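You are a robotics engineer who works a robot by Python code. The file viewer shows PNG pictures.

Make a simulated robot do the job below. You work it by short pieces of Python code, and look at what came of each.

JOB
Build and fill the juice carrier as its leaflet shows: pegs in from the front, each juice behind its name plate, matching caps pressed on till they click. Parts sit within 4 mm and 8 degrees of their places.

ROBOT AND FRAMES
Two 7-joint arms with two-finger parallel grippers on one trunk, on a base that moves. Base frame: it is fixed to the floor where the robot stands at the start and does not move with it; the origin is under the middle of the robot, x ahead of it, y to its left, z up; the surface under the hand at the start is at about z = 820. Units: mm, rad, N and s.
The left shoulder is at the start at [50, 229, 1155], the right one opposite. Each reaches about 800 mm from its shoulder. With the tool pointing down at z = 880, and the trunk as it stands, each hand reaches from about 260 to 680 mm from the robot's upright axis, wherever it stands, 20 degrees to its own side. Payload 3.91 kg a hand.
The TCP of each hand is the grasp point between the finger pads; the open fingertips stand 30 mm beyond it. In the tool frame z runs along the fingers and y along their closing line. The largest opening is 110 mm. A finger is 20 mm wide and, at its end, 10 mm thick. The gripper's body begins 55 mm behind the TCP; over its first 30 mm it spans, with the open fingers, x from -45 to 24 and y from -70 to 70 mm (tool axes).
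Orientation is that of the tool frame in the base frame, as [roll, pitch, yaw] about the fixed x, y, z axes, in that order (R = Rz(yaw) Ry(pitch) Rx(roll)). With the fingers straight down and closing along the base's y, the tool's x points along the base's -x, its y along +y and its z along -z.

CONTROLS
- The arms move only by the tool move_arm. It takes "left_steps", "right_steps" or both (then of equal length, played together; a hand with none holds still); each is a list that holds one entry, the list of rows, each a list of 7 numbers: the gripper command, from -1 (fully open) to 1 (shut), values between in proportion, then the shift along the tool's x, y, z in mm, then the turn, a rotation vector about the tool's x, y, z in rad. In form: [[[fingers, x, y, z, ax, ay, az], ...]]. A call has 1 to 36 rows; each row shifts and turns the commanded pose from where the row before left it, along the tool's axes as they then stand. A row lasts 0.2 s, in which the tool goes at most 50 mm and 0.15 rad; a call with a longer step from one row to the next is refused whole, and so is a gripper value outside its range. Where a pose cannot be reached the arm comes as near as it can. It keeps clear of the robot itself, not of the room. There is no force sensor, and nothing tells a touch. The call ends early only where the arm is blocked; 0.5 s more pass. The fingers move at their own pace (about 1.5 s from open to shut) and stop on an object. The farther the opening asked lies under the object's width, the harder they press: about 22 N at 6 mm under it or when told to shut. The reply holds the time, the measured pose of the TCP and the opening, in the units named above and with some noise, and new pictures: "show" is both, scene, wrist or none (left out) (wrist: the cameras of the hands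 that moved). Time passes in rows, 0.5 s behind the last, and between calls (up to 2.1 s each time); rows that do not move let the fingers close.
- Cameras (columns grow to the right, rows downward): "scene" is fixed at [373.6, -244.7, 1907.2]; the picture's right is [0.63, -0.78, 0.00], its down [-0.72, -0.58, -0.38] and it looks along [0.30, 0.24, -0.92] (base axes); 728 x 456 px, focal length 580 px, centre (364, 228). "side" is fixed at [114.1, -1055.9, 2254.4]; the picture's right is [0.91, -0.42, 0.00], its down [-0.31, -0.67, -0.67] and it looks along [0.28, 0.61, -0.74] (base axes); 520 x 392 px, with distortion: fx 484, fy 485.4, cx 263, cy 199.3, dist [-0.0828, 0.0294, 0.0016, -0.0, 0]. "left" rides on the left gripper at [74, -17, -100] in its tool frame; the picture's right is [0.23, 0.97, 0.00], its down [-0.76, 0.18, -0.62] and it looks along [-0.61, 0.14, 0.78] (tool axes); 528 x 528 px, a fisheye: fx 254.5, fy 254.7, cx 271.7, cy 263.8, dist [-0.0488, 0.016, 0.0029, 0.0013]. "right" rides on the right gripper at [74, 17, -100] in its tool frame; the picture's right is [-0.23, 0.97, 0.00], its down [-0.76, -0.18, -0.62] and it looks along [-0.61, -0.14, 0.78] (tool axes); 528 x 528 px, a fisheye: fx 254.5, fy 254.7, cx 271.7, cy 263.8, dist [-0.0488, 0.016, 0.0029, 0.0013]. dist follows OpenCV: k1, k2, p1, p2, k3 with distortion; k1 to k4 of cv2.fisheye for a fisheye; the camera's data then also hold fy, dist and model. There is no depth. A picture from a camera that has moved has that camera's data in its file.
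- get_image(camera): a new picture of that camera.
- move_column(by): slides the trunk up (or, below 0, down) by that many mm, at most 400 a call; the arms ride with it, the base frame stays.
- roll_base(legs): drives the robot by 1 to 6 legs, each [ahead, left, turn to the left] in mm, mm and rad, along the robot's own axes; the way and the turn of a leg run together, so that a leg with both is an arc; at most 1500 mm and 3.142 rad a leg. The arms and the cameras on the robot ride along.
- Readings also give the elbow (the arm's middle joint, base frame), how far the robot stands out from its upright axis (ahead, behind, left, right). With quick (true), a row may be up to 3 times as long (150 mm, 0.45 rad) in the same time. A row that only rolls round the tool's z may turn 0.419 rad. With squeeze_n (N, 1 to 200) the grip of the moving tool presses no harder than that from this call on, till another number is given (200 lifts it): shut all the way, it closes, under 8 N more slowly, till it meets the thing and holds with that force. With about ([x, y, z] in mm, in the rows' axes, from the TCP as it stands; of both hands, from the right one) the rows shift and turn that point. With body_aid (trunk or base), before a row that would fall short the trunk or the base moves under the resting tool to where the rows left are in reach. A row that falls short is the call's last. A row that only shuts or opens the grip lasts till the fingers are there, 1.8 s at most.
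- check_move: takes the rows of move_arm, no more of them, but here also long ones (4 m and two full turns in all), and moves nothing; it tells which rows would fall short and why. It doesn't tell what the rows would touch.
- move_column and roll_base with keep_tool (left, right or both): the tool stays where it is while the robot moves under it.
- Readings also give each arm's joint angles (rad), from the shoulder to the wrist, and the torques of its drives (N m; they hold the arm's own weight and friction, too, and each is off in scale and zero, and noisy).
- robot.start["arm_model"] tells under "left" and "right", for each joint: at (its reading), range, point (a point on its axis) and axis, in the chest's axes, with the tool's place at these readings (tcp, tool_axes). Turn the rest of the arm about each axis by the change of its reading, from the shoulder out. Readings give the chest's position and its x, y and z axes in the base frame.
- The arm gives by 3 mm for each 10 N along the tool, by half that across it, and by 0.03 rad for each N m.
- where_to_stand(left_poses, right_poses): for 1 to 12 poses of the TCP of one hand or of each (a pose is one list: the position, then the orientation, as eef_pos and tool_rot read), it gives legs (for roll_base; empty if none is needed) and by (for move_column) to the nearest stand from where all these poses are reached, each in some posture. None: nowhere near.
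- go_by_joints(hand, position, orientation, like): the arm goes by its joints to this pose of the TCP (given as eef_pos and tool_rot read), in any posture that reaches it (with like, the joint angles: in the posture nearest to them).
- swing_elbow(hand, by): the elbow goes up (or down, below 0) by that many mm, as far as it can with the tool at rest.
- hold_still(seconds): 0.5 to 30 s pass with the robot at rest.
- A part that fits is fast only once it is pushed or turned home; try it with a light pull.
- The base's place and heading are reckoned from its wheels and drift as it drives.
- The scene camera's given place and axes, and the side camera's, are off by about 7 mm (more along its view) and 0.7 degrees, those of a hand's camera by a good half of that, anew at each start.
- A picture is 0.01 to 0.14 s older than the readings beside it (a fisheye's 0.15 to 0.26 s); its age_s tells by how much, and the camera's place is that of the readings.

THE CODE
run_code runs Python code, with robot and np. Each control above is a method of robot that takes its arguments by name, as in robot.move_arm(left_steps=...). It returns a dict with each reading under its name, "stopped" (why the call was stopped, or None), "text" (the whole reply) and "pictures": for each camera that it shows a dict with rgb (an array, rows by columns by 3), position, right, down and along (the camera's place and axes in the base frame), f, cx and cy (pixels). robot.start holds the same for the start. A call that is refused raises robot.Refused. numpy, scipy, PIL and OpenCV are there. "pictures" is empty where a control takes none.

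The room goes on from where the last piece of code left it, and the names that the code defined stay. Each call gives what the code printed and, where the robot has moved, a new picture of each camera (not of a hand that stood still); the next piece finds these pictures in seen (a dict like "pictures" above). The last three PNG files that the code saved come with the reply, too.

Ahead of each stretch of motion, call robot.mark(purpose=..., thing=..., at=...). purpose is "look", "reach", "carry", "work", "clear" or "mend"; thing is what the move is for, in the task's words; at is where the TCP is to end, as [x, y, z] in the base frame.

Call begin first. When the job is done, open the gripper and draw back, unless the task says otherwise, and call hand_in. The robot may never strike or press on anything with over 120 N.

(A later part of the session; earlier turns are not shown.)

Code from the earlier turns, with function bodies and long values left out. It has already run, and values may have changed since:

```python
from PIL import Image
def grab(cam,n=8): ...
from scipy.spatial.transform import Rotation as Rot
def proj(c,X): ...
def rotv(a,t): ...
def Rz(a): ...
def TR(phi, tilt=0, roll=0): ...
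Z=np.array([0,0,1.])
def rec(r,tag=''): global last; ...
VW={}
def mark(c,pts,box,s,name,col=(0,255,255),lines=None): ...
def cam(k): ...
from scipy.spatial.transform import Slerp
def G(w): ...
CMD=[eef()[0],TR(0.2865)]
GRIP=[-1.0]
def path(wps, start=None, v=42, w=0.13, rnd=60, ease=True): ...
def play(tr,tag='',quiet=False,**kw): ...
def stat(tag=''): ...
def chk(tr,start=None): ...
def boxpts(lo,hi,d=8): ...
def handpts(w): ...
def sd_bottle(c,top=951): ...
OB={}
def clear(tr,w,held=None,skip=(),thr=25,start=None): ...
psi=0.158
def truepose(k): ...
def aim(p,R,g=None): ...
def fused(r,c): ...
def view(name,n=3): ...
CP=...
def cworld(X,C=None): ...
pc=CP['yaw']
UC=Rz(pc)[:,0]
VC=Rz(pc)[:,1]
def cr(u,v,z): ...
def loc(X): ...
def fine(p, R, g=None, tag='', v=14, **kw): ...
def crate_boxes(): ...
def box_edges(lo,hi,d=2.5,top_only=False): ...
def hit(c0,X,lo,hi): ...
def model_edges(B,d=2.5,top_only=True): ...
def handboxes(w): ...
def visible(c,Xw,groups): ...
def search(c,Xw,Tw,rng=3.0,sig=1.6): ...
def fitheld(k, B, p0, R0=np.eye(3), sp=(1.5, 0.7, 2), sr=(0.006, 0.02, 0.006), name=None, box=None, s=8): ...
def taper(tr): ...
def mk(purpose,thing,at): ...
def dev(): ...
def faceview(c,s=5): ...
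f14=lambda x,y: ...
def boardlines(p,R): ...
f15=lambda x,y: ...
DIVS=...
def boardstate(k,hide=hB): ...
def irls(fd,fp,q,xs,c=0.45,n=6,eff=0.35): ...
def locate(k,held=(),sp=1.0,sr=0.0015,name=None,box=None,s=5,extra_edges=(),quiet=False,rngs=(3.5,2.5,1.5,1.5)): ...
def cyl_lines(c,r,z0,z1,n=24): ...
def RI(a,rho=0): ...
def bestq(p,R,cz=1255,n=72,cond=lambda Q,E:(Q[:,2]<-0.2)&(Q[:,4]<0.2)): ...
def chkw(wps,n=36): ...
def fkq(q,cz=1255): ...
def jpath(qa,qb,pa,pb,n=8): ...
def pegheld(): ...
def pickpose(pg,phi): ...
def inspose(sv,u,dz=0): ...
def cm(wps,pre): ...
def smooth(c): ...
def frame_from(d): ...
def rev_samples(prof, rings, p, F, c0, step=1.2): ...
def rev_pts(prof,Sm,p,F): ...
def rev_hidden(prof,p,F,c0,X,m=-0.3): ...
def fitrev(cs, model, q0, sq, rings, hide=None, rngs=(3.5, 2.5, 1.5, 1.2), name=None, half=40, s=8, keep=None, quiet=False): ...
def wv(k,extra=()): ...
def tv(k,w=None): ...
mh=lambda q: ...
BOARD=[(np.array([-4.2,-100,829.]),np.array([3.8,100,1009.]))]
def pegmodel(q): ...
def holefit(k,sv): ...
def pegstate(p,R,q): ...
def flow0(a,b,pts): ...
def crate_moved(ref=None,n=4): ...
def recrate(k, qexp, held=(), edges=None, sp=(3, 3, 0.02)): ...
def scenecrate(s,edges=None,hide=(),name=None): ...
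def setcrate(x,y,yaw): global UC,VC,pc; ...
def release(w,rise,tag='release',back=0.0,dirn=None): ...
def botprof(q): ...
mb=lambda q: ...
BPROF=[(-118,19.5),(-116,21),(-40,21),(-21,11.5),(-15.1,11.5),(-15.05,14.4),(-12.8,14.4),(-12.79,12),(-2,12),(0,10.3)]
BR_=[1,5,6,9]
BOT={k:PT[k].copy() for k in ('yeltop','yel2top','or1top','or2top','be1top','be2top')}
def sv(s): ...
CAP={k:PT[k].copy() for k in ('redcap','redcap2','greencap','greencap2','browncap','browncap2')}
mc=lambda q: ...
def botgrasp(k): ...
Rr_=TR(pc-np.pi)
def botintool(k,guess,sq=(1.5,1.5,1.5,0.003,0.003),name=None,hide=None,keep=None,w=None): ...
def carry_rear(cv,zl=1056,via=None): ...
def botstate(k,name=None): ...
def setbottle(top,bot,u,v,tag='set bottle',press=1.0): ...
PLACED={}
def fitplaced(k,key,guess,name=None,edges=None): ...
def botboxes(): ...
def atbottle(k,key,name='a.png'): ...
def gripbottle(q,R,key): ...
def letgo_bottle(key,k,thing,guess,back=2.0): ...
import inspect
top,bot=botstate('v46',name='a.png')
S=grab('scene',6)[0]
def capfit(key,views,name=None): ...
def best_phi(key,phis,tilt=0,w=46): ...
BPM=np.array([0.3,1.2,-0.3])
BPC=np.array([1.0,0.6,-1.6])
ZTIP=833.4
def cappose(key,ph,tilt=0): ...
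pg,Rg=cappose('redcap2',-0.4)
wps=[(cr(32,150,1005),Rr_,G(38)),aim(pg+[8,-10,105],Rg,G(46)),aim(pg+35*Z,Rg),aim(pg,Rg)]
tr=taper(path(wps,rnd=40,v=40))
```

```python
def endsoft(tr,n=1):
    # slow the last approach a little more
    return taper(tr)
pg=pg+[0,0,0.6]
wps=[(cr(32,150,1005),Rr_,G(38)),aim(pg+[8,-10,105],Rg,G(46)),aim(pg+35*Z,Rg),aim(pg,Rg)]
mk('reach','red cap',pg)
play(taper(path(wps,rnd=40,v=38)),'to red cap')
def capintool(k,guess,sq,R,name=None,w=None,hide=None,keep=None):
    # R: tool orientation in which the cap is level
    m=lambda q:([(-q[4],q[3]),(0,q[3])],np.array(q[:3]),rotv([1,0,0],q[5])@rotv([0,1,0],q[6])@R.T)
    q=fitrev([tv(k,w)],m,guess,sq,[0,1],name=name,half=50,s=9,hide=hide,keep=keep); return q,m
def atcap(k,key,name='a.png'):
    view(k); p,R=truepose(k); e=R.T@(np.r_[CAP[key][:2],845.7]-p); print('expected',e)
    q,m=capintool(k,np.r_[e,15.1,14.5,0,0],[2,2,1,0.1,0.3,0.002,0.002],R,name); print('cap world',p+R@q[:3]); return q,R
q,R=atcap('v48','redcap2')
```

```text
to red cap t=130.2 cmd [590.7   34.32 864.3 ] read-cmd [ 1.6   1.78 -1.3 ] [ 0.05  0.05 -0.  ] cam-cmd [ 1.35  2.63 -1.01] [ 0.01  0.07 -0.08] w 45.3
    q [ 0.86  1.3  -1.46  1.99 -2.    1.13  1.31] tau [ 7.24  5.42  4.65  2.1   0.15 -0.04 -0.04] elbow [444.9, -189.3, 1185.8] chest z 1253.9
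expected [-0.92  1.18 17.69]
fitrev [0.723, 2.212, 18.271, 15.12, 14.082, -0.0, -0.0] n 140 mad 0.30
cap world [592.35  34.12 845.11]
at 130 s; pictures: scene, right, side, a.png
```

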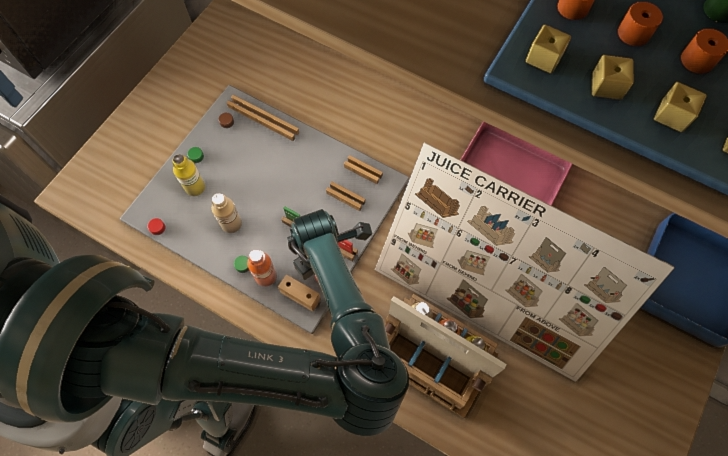

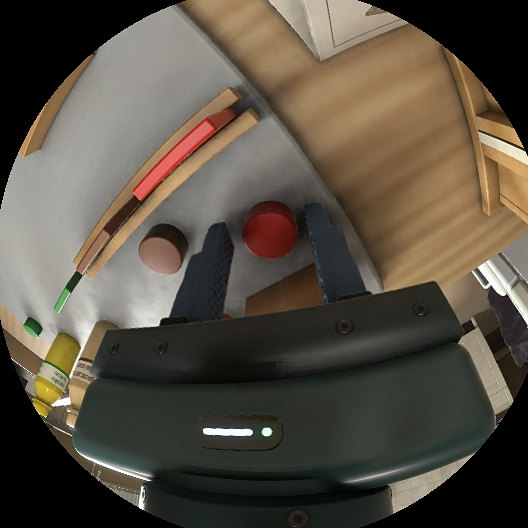

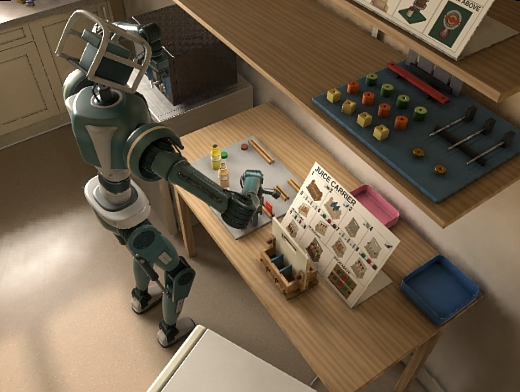

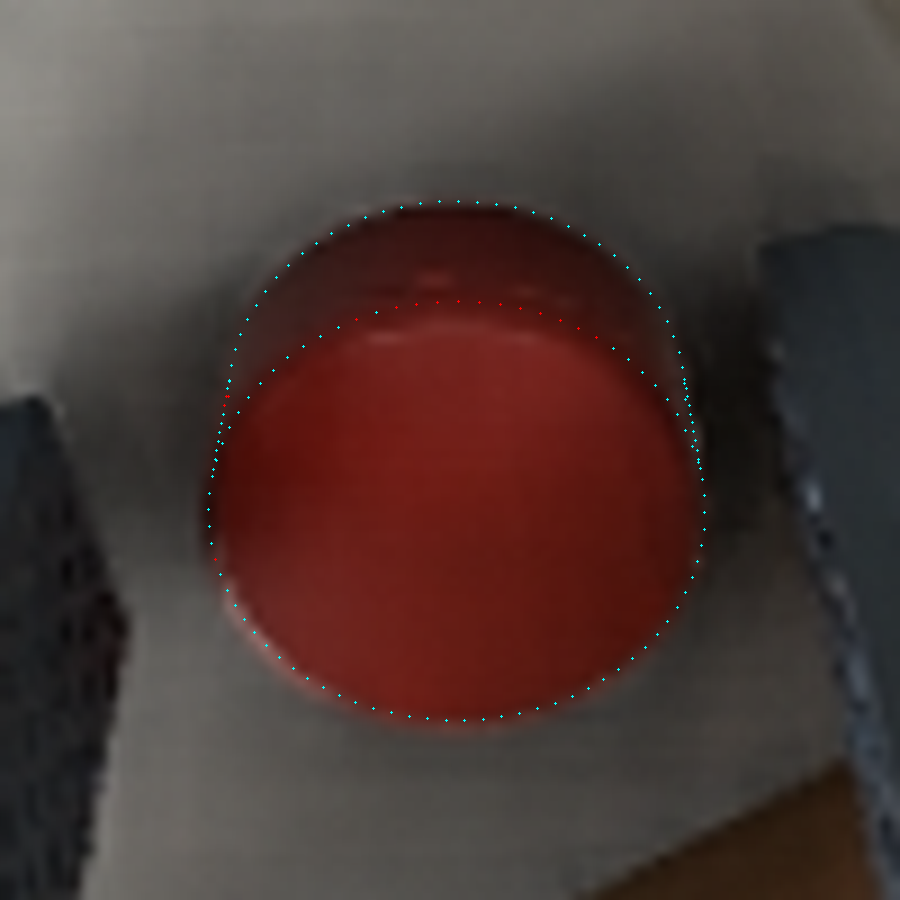

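```python
def gripcap(q,R,ztop=18.3):
    d=np.array([q[0]+0.3,q[1]+0.1,0]); tgt=CMD[0]+R@d*[1,1,0]
    play(([(tgt,CMD[1],GRIP[0])] if np.abs(d).max()>0.6 else [])+[(tgt if np.abs(d).max()>0.6 else CMD[0],CMD[1],1.0)],'grip cap')
gripcap(q,R)
heldCap=boxpts([-15,-15,17],[15,15,33],5)
BP=BPC.copy()
B=PLACED['Ro']; ph=cr(B[0],B[1],946.7+10+32.5)
wps=[(CMD[0]+45*Z,CMD[1]),(CMD[0]+[8,-20,125],Rg),(cr(34,130,1003),Rr_),aim(cr(B[0]+2,B[1]+15,1001),Rr_),aim(ph,Rr_)]
tr=taper(path(wps,rnd=45,v=38)); clear(tr,30,held=heldCap,thr=15); chk(tr)
```

```text
grip cap t=131.1 cmd [591.13  31.83 864.3 ] read-cmd [1.37 1.27 0.1 ] [ 0.07 -0.08  0.  ] cam-cmd [-0.63  0.83 -0.91] [ 0.1   0.02 -0.05] w 29.6
    q [ 0.86  1.31 -1.46  1.98 -2.    1.13  1.3 ] tau [ 7.2   5.81  4.76  2.14  0.23 -0.01 -0.04] elbow [445.3, -192.5, 1189.6] chest z 1253.9
rows 14 near: {'held/board': (6.0, 13), 'fing/board': (11.0, 13), 'held/Ro': (8.8, 13), 'fing/Ro': (11.8, 13)}
check: every row is in reach
at 131 s; pictures: scene, right, side
```

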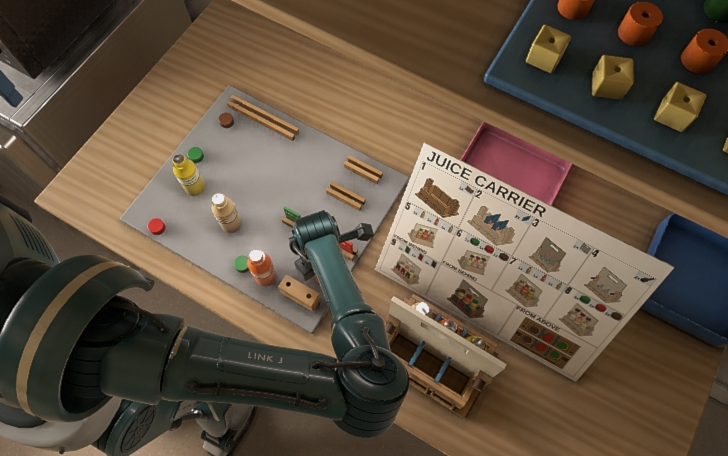

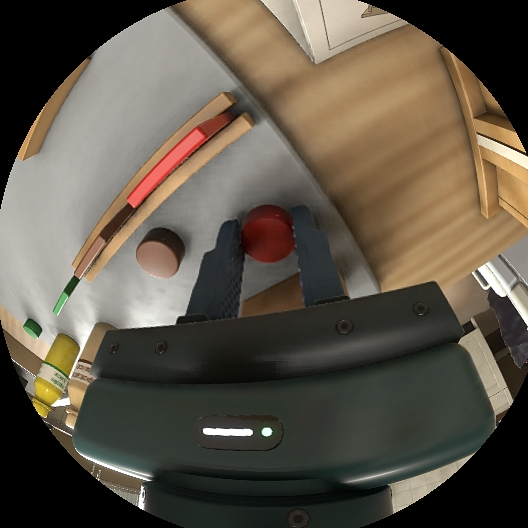

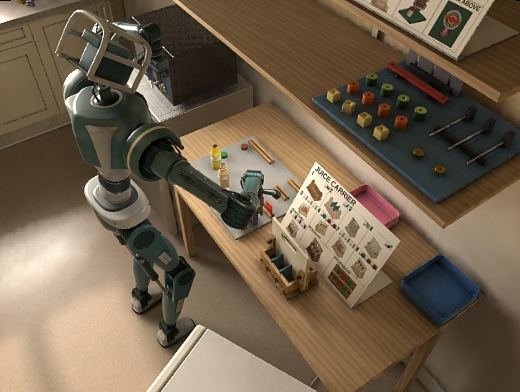

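```python
view('v49')
wps=[(CMD[0]+45*Z,CMD[1]),(CMD[0]+[12,-20,125],Rg),(cr(42,130,1004),Rr_),aim(cr(B[0]+6,B[1]+18,1001),Rr_),aim(ph,Rr_)]
tr=taper(path(wps,rnd=45,v=38)); clear(tr,30,held=heldCap,thr=15)
mk('carry','red cap',cr(B[0],B[1],967)); play(tr,'carry red cap')
view('v50'); hCap=[(np.array([-16,-16,16.]),np.array([16,16,34.]))]
p,R=locate('v50',hCap,extra_edges=DIVS+BOARD,name='b.png',box=(150,110,400,330),s=5)
def capm(R):
    return lambda q:([(-q[4],q[3]),(-q[7],q[3]),(0,q[3]-q[7])],np.array(q[:3]),rotv([1,0,0],q[5])@rotv([0,1,0],q[6])@R.T)
R0=np.diag([1.,-1,-1])
q=fitrev([tv('v50'),tv('v49')],capm(R0),[0,0,18,15.4,14.5,0,0,1.2],[1,0.5,1,0.15,1,0.002,0.005,0.7],[0,1,2],name='a.png',half=45,s=8)
```

```text
rows 14 near: {'held/board': (6.0, 13), 'fing/board': (11.0, 13), 'held/Ro': (8.8, 13), 'fing/Ro': (11.8, 13)}
carry red cap t=134.0 cmd [ 633.59 -215.97  990.8 ] read-cmd [0.91 1.37 0.7 ] [-0.03 -0.06 -0.16] cam-cmd [ 0.65  0.69 -1.01] [-0.01  0.07 -0.06] w 29.6
    q [ 0.95  1.74 -1.29  1.59 -1.48  1.23  0.02] tau [ 3.64  7.04  5.54 -0.32  0.13 -0.1   0.03] elbow [347.2, -236.2, 1279.9] chest z 1253.9
locate v50 n 344 mad 0.27 corr [ 0.24  1.48 -0.59] [ 0.04  0.05 -0.06] tool in crate [ 26.17   2.12 990.08]
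fitrev [-1.267, 0.098, 17.512, 15.374, 13.626, 0.001, 0.001, 0.127] n 330 mad 0.18
at 134 s; pictures: scene, right, side, b.png, a.png
```

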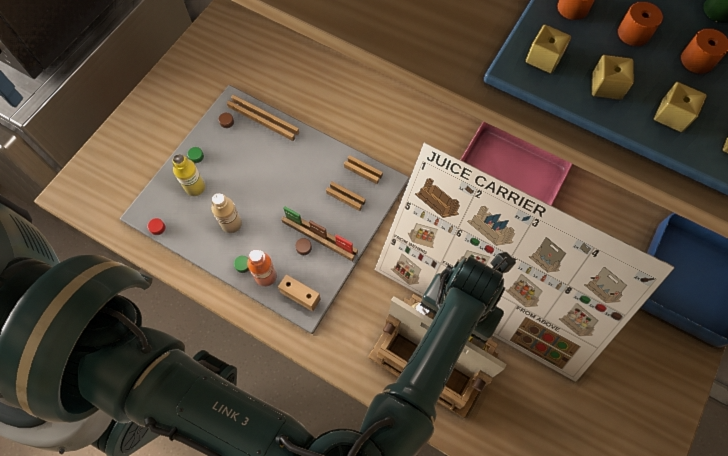

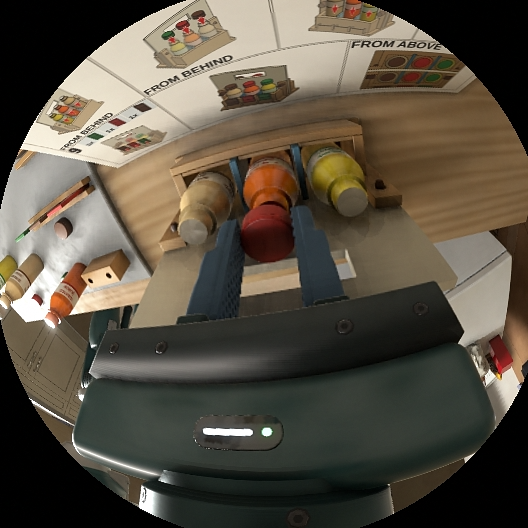

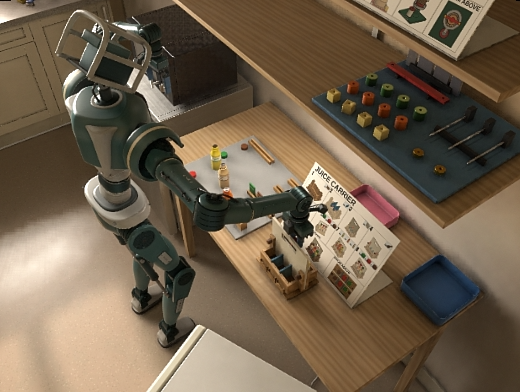

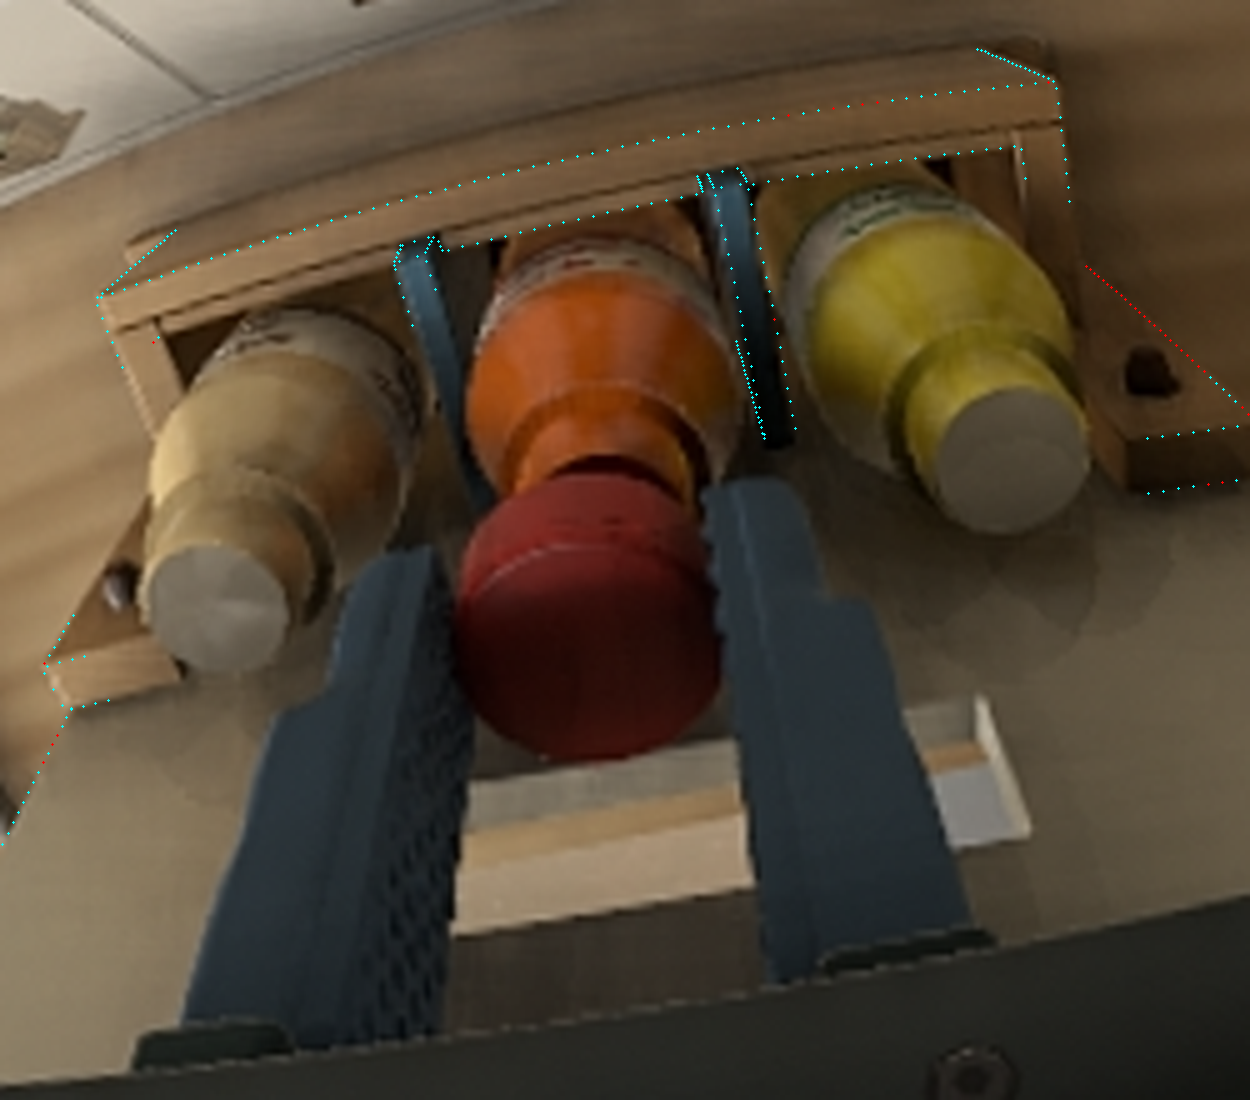

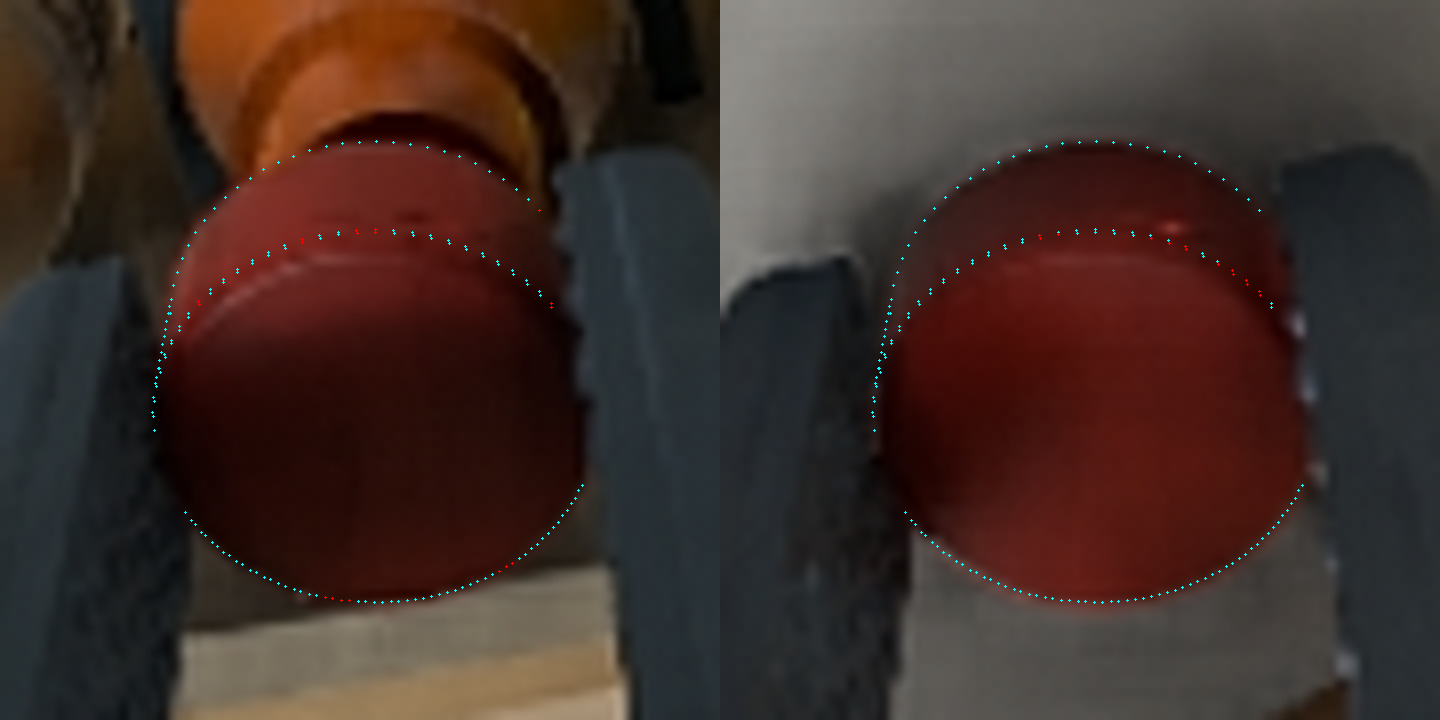

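```python
def capm2(R):
    # q: x,y,z of the bottom centre, r, skirt height, total height, top radius
    return lambda q:([(0,q[3]),(q[4],q[3]),(q[5],q[6])],np.array(q[:3]),R.T)
for k in ['v48','v49','v50']:
    g=[0.3,2.2] if k=='v48' else [-1.5,0]
    q=fitrev([tv(k)],capm2(R0),g+[32.3,15.45,13,15,14],[1.5,0.5,0.3,0.15,1,1,1],[0],name='a.png' if k=='v48' else None,half=45,s=12)
# the brown cap seen from the side
for k in ['v31','v36','v40','v48','v49']:
    c=cam(k); uv=proj(c,CAP['browncap2'][None])[0]; print(k,uv.round(0),np.linalg.norm(c['position']-CAP['browncap2']).round(0))
ims=[]
for k,key in [('v31','browncap2'),('v31','redcap2'),('v49','browncap2'),('v36','browncap2'),('v40','greencap'),('v44','greencap2')]:
    c=cam(k); uv=proj(c,(CAP[key]-[0,0,7])[None])[0].astype(int); ims.append(mark(c,[],(uv[0]-32,uv[1]-32,uv[0]+32,uv[1]+32),7,None))
Image.fromarray(np.vstack([np.hstack(ims[:3]),np.hstack(ims[3:])])).save('b.png')
fr=(np.array([CP['x'],CP['y'],0]),Rz(pc))
for j in PLACED:
    hide=[(BPROF,cworld(x),np.eye(3)) for i,x in PLACED.items() if i!=j]
    qq=fitrev([wv('v50',[(fr,crate_boxes()+DIVS+BOARD,0.5),(VW['v50']['tool'],[(np.array([-17,-14,16.]),np.array([14.5,14,33.]))],0)])],lambda q:(BPROF,cworld(q),np.eye(3)),np.r_[PLACED[j][:2],946.7],[2,2,0.3],BR_,hide=hide)
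```

```text
fitrev [0.264, 2.177, 32.308, 15.433, 12.843, 14.991, 13.987] n 64 mad 0.23
fitrev [-1.974, -0.119, 32.247, 15.52, 13.083, 15.108, 14.156] n 46 mad 0.15
fitrev [-1.833, -0.146, 32.238, 15.529, 13.232, 15.24, 14.485] n 47 mad 0.11
v31 [138. 180.] 185.0
v36 [286. 241.] 268.0
v40 [349. 152.] 238.0
v48 [159. 259.] 163.0
v49 [155. 260.] 166.0
fitrev [25.256, -52.894, 947.003] n 261 mad 0.24
fitrev [26.133, 0.055, 946.769] n 227 mad 0.20
fitrev [27.525, 53.949, 946.906] n 199 mad 0.19
at 134 s; pictures: a.png, b.png
```

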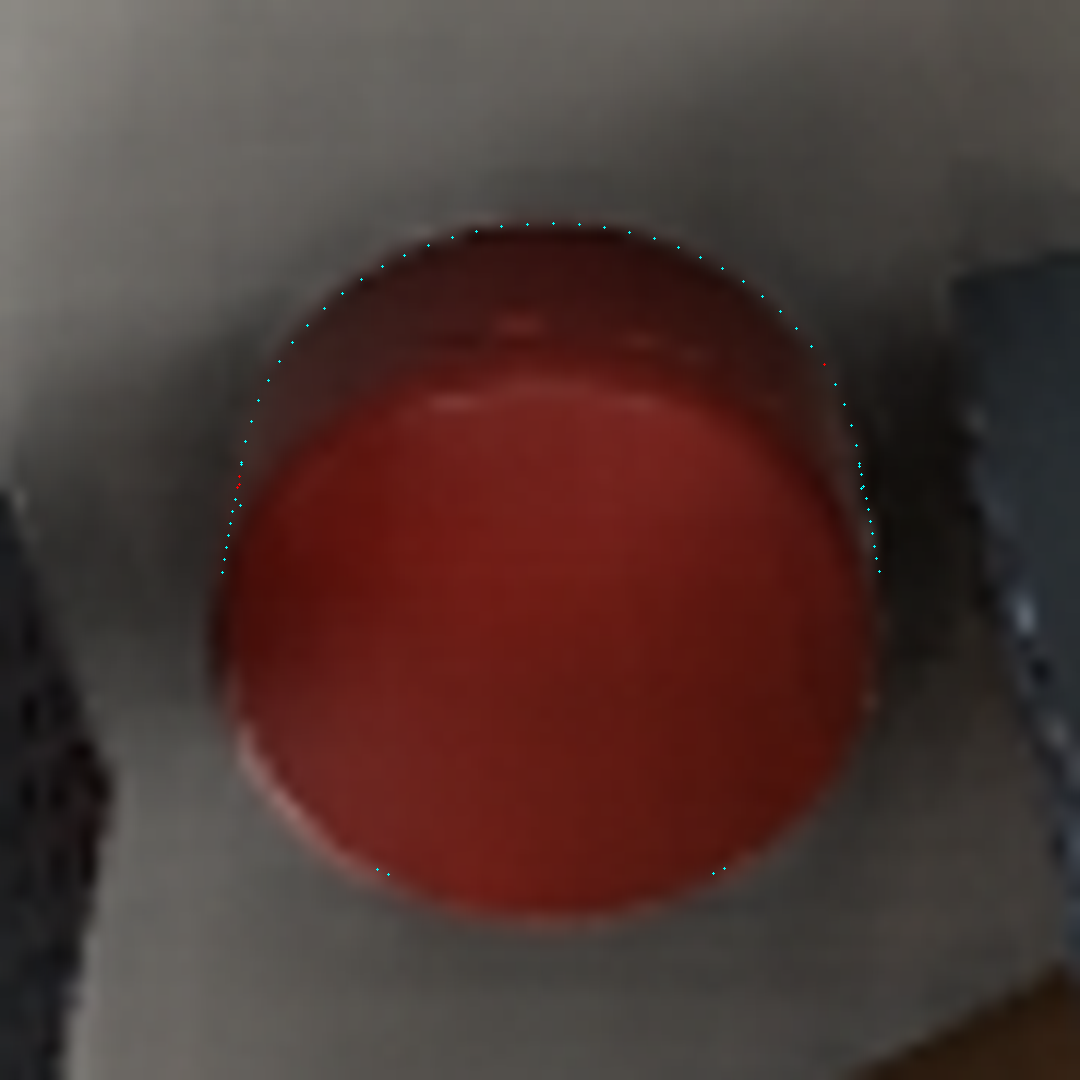

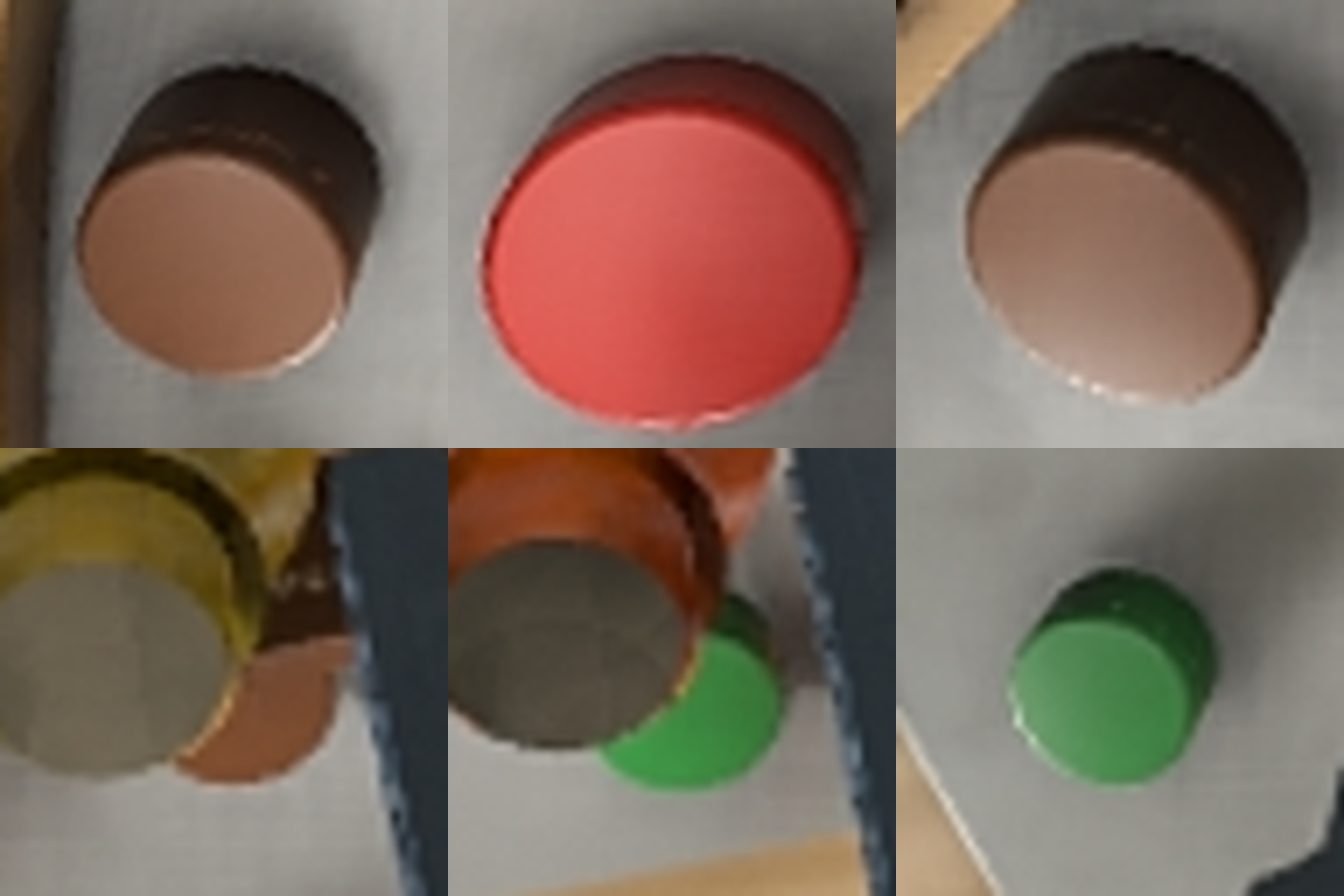

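```python
def capstate(k,key,R0=R0,name=None,zb=32.3,sz=0.3,new=True,guess=(-1.5,-0.1),box=(170,120,370,300)):
    if new: view(k)
    p,R=locate(k,hCap,extra_edges=DIVS+BOARD,name=name,box=box,s=6)
    q=fitrev([tv(k)],capm2(R0),list(guess)+[zb,15.5,13.1,15.1,14.2],[1.5,0.5,sz,0.08,0.5,0.5,0.5],[0],quiet=True)
    c=loc(p+R@q[:3]); ax=Rz(pc).T@R@R0.T@Z
    print('cap in tool',q[:4],'cap bottom in crate',c,'lean deg',np.degrees(ax[:2]),'off bottle',c-np.r_[PLACED[key][:2],946.8]); return c
c=capstate('v50','Ro',new=False)
PLACED['Ro'][:2]=[26.1,0.03]
d=(PLACED['Ro'][0]-c[0])*UC+(PLACED['Ro'][1]-c[1])*VC
fine(CMD[0]+d-(c[2]-946.8-1.5)*Z,CMD[1],tag='over mouth',v=8)
c=capstate('v51','Ro',name='b.png')
```

```text
locate v50 n 344 mad 0.27 corr [ 0.24  1.48 -0.59] [ 0.04  0.05 -0.06] tool in crate [ 26.17   2.12 990.08]
cap in tool [-1.83 -0.16 32.24 15.52] cap bottom in crate [ 24.3    2.3  957.84] lean deg [ 0.07 -0.02] off bottle [-1.72  2.32 11.04]
over mouth t=135.0 cmd [ 635.65 -218.    981.26] read-cmd [ 0.95  2.2  -1.16] [-0.04  0.05 -0.16] cam-cmd [ 1.17  2.09 -1.74] [-0.08  0.02 -0.13] w 29.6
    q [ 0.94  1.72 -1.31  1.57 -1.48  1.21  0.01] tau [ 4.51  7.34  5.74 -0.85  0.12  0.05  0.04] elbow [353.7, -232.7, 1277.2] chest z 1253.9
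locate v51 n 332 mad 0.27 corr [-0.74 -1.11 -1.53] [-0.03  0.04 -0.03] tool in crate [ 27.01  -1.82 978.48]
cap in tool [-1.61 -0.1  32.25 15.52] cap bottom in crate [ 25.33  -1.75 946.24] lean deg [0.12 0.07] off bottle [-0.77 -1.78 -0.56]
at 135 s; pictures: scene, right, side, b.png
```

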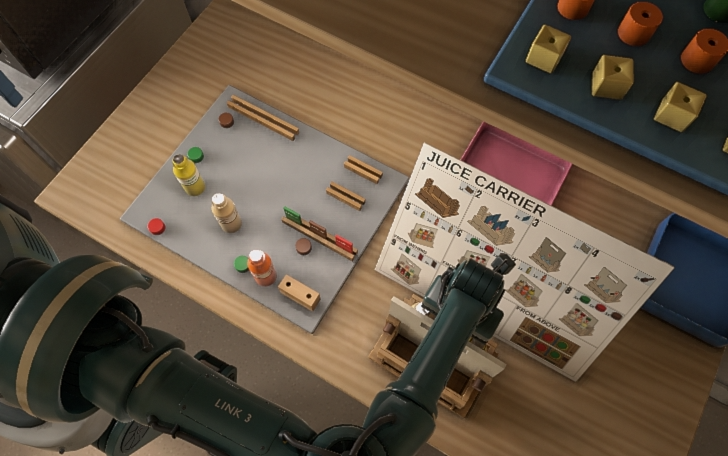

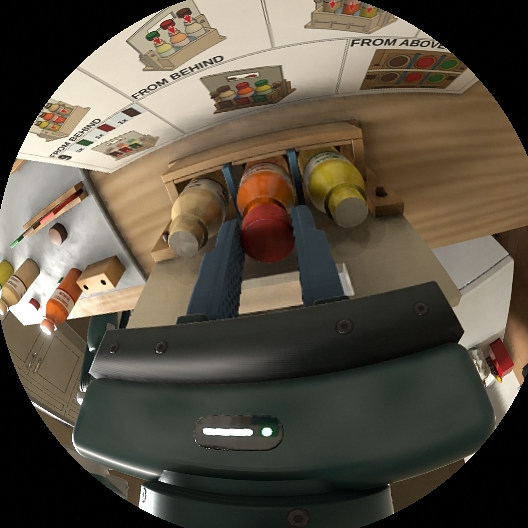

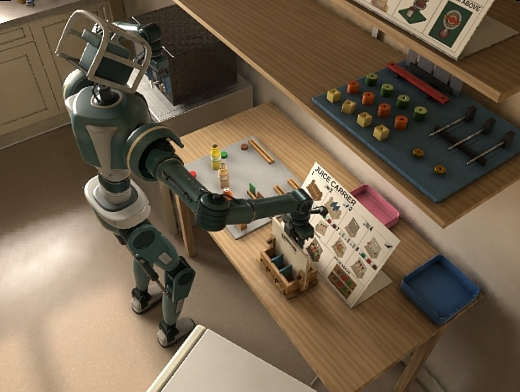

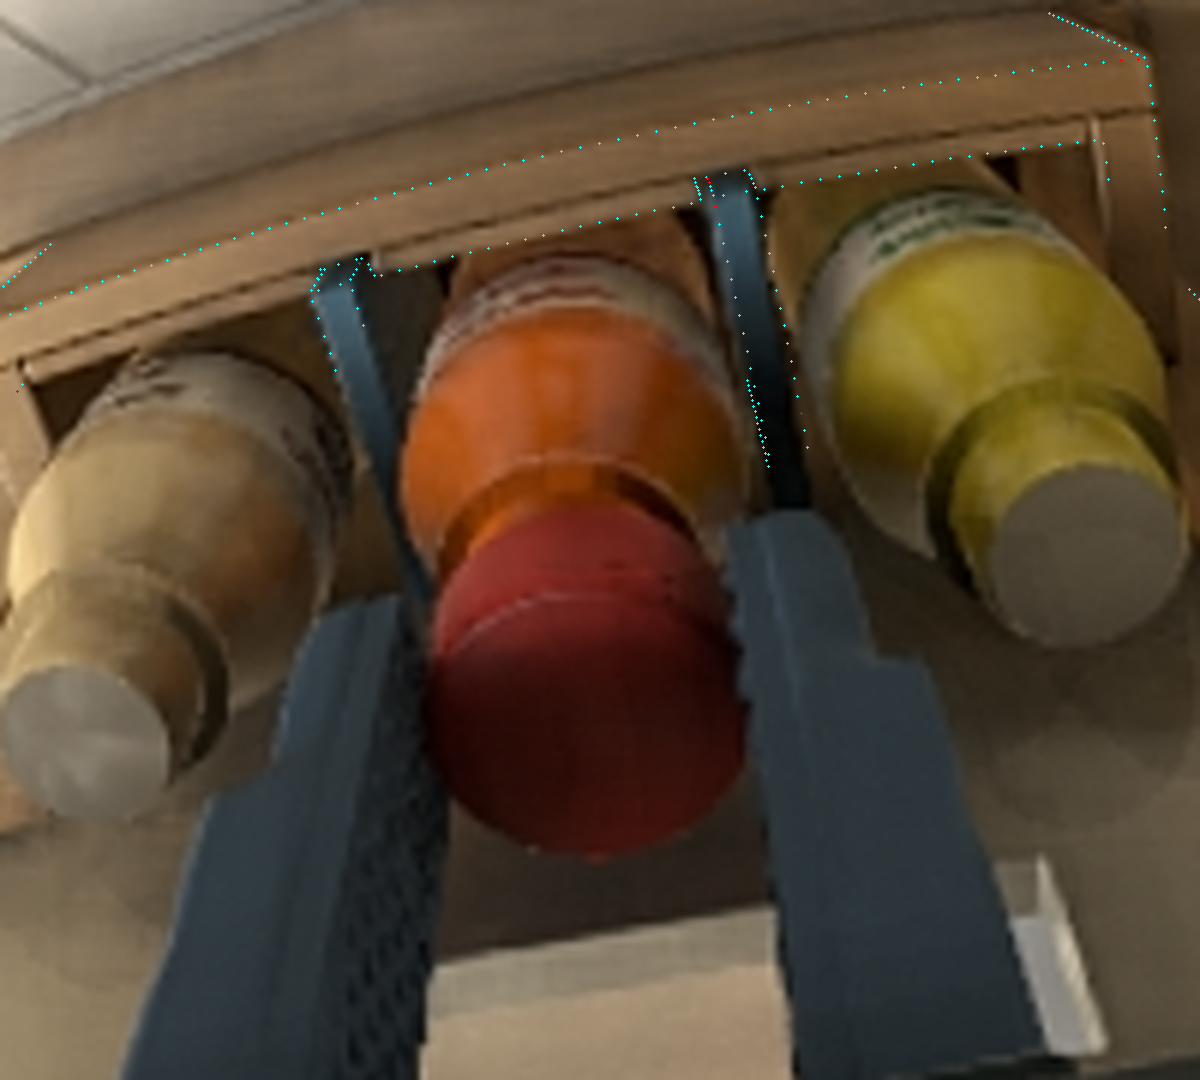

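```python
ts=[]
for i in range(6):
    r=robot.get_image(camera='right'); ts.append((r.get('time'),r['pictures']['right'].get('age_s')))
print(ts,[k for k in r if k!='pictures'])
c=capstate('v52','Ro',name='b.png')
def fitbot(k,j,R=None):
    hide=[(BPROF,cworld(x),np.eye(3)) for i,x in PLACED.items() if i!=j]
    fr=(np.array([CP['x'],CP['y'],0]),Rz(CP['yaw']))
    return fitrev([wv(k,[(fr,crate_boxes()+DIVS+BOARD,0.5),(VW[k]['tool'],[(np.array([-17,-14,16.]),np.array([14.5,14,33.]))],0)])],lambda q:(BPROF,cworld(q),np.eye(3)),np.r_[PLACED[j][:2],946.8],[2,2,0.3],BR_,hide=hide)
fitbot('v52','Ro')
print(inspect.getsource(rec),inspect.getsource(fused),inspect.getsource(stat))
```

```text
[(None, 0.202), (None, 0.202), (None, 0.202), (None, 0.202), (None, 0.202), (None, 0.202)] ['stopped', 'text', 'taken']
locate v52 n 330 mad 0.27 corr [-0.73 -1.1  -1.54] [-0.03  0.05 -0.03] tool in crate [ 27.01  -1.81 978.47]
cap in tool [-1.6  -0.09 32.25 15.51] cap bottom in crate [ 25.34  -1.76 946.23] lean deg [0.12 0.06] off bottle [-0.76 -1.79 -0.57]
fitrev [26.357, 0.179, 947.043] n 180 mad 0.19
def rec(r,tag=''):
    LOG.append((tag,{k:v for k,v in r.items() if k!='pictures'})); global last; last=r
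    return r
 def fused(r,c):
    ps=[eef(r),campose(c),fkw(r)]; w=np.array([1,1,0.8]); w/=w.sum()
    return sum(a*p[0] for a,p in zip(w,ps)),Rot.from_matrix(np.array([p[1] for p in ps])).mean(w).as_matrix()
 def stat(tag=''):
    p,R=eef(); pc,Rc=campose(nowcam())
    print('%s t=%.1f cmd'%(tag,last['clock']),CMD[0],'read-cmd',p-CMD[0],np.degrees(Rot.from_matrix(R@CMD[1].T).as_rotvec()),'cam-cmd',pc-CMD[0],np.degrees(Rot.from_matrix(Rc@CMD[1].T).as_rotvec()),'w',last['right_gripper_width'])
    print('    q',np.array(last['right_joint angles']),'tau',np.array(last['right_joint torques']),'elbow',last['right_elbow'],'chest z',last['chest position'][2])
at 135 s; pictures: b.png
```

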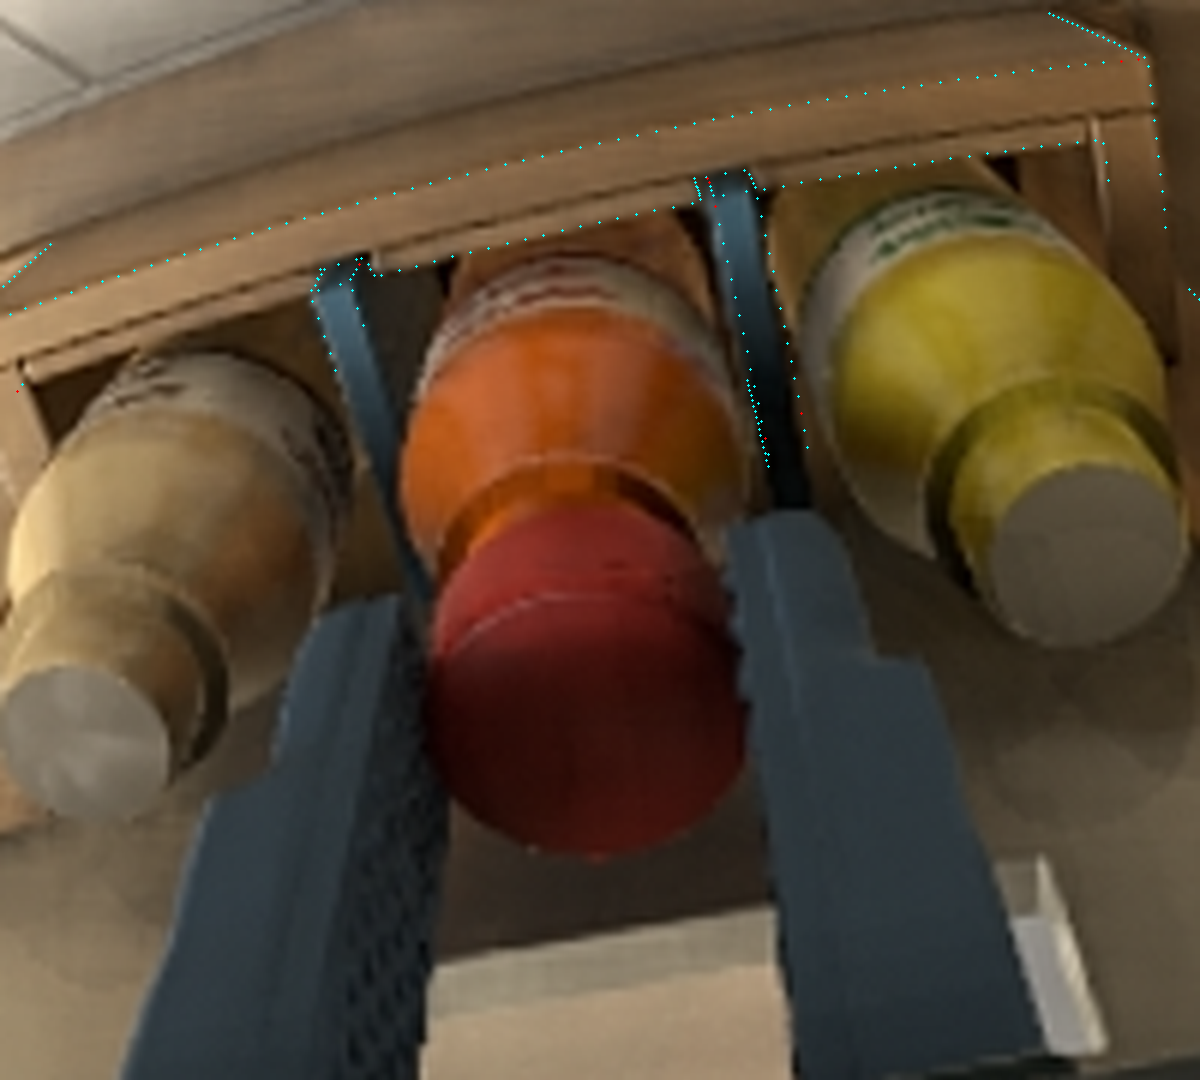

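```python
def taper(tr,fs=(0.7,0.96,0.998,1.0)):
    # end gently, so that the arm is at rest for the picture
    (p0,R0_,g0),(p1,R1,g1)=(tr[-2] if len(tr)>1 else (CMD[0],CMD[1],GRIP[0])),tr[-1]
    sl=Slerp([0,1],Rot.from_matrix(np.array([R0_,R1])))
    return tr[:-1]+[(p0+(p1-p0)*t,sl(t).as_matrix(),g1) for t in fs]
p1=CMD[0]+1.2*UC+2.5*VC
mk('work','red cap',p1-12*Z)
play([(p1-z*Z,CMD[1],1.0) for z in (0,2,6,10,13,13.9,14)],'cap down')
c=capstate('v53','Ro',name='b.png',sz=0.6); fitbot('v53','Ro')
```

```text
cap down t=136.5 cmd [ 636.53 -215.38  967.26] read-cmd [0.87 1.48 2.84] [-0.08 -0.07 -0.16] cam-cmd [1.39 1.08 2.78] [-0.07 -0.04 -0.13] w 29.6
    q [ 0.92  1.71 -1.32  1.56 -1.48  1.18  0.02] tau [ 2.61  6.04  4.06 -0.6   0.31 -0.39 -0.03] elbow [359.6, -235.5, 1268.3] chest z 1254.0
locate v53 n 303 mad 0.29 corr [-0.08 -0.26 -2.32] [ 0.    0.03 -0.04] tool in crate [ 29.16   0.91 967.64]
cap in tool [-1.97 -0.15 32.07 15.52] cap bottom in crate [ 27.19   1.02 935.57] lean deg [0.01 0.08] off bottle [  1.09   0.99 -11.23]
fitrev [27.991, 0.759, 946.918] n 145 mad 0.13
at 137 s; pictures: scene, right, side, b.png
```

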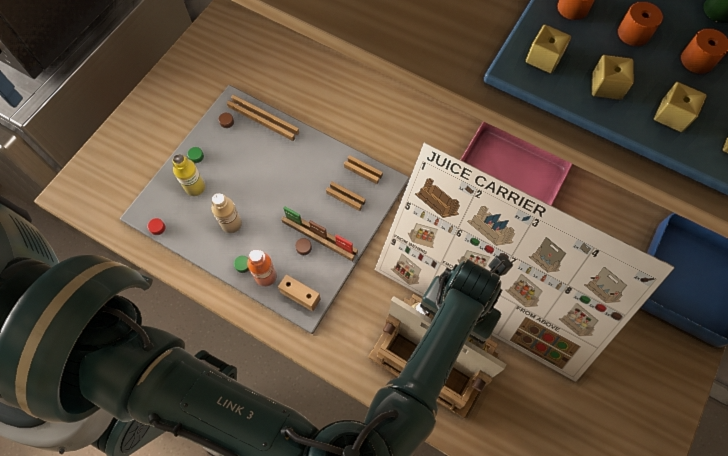

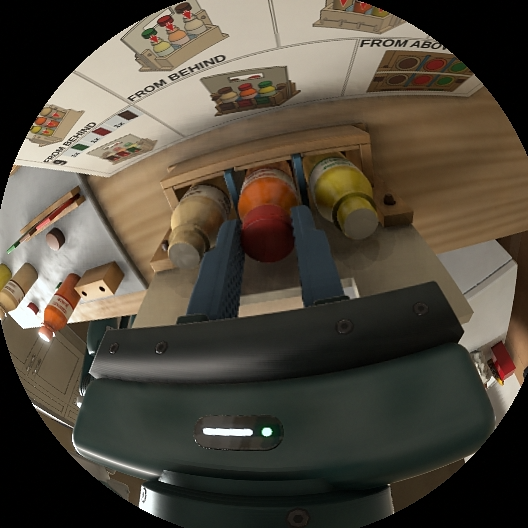

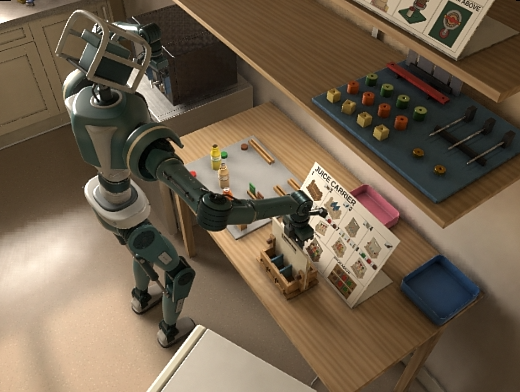

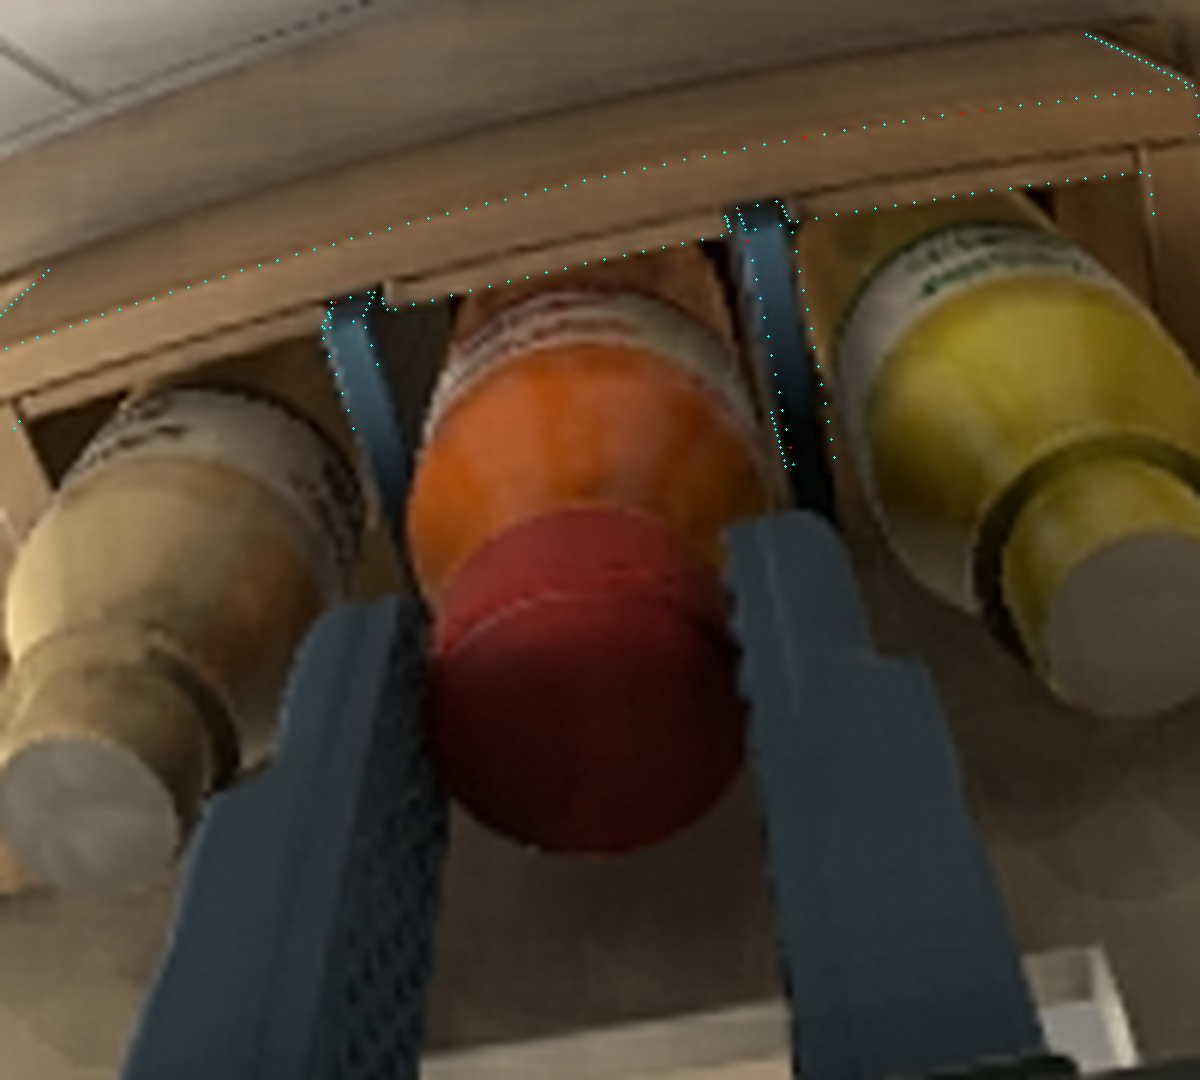

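```python
p1=CMD[0]-1.0*UC-0.5*VC
play([(p1-z*Z,CMD[1],1.0) for z in (2.5,5,6.5,6.5,6.5)],'press cap')
c=capstate('v54','Ro',name='b.png',sz=0.8); fitbot('v54','Ro')
```

```text
press cap t=137.6 cmd [ 635.6  -215.99  960.76] read-cmd [1.5  1.79 9.24] [-0.05 -0.35 -0.22] cam-cmd [0.97 1.17 8.36] [-0.08 -0.35 -0.12] w 29.6
    q [ 0.92  1.71 -1.32  1.56 -1.48  1.17  0.01] tau [-0.55  4.32  0.91  0.    0.12 -0.24  0.02] elbow [358.9, -232.5, 1273.8] chest z 1253.8
locate v54 n 305 mad 0.25 corr [ 0.8  -0.07 -2.3 ] [ 0.02  0.02 -0.04] tool in crate [ 28.77   0.66 967.29]
cap in tool [-1.93 -0.15 31.94 15.52] cap bottom in crate [ 27.01   0.77 935.34] lean deg [-0.31  0.09] off bottle [  0.91   0.74 -11.46]
fitrev [27.739, 0.662, 946.947] n 156 mad 0.13
at 138 s; pictures: scene, side, b.png
```

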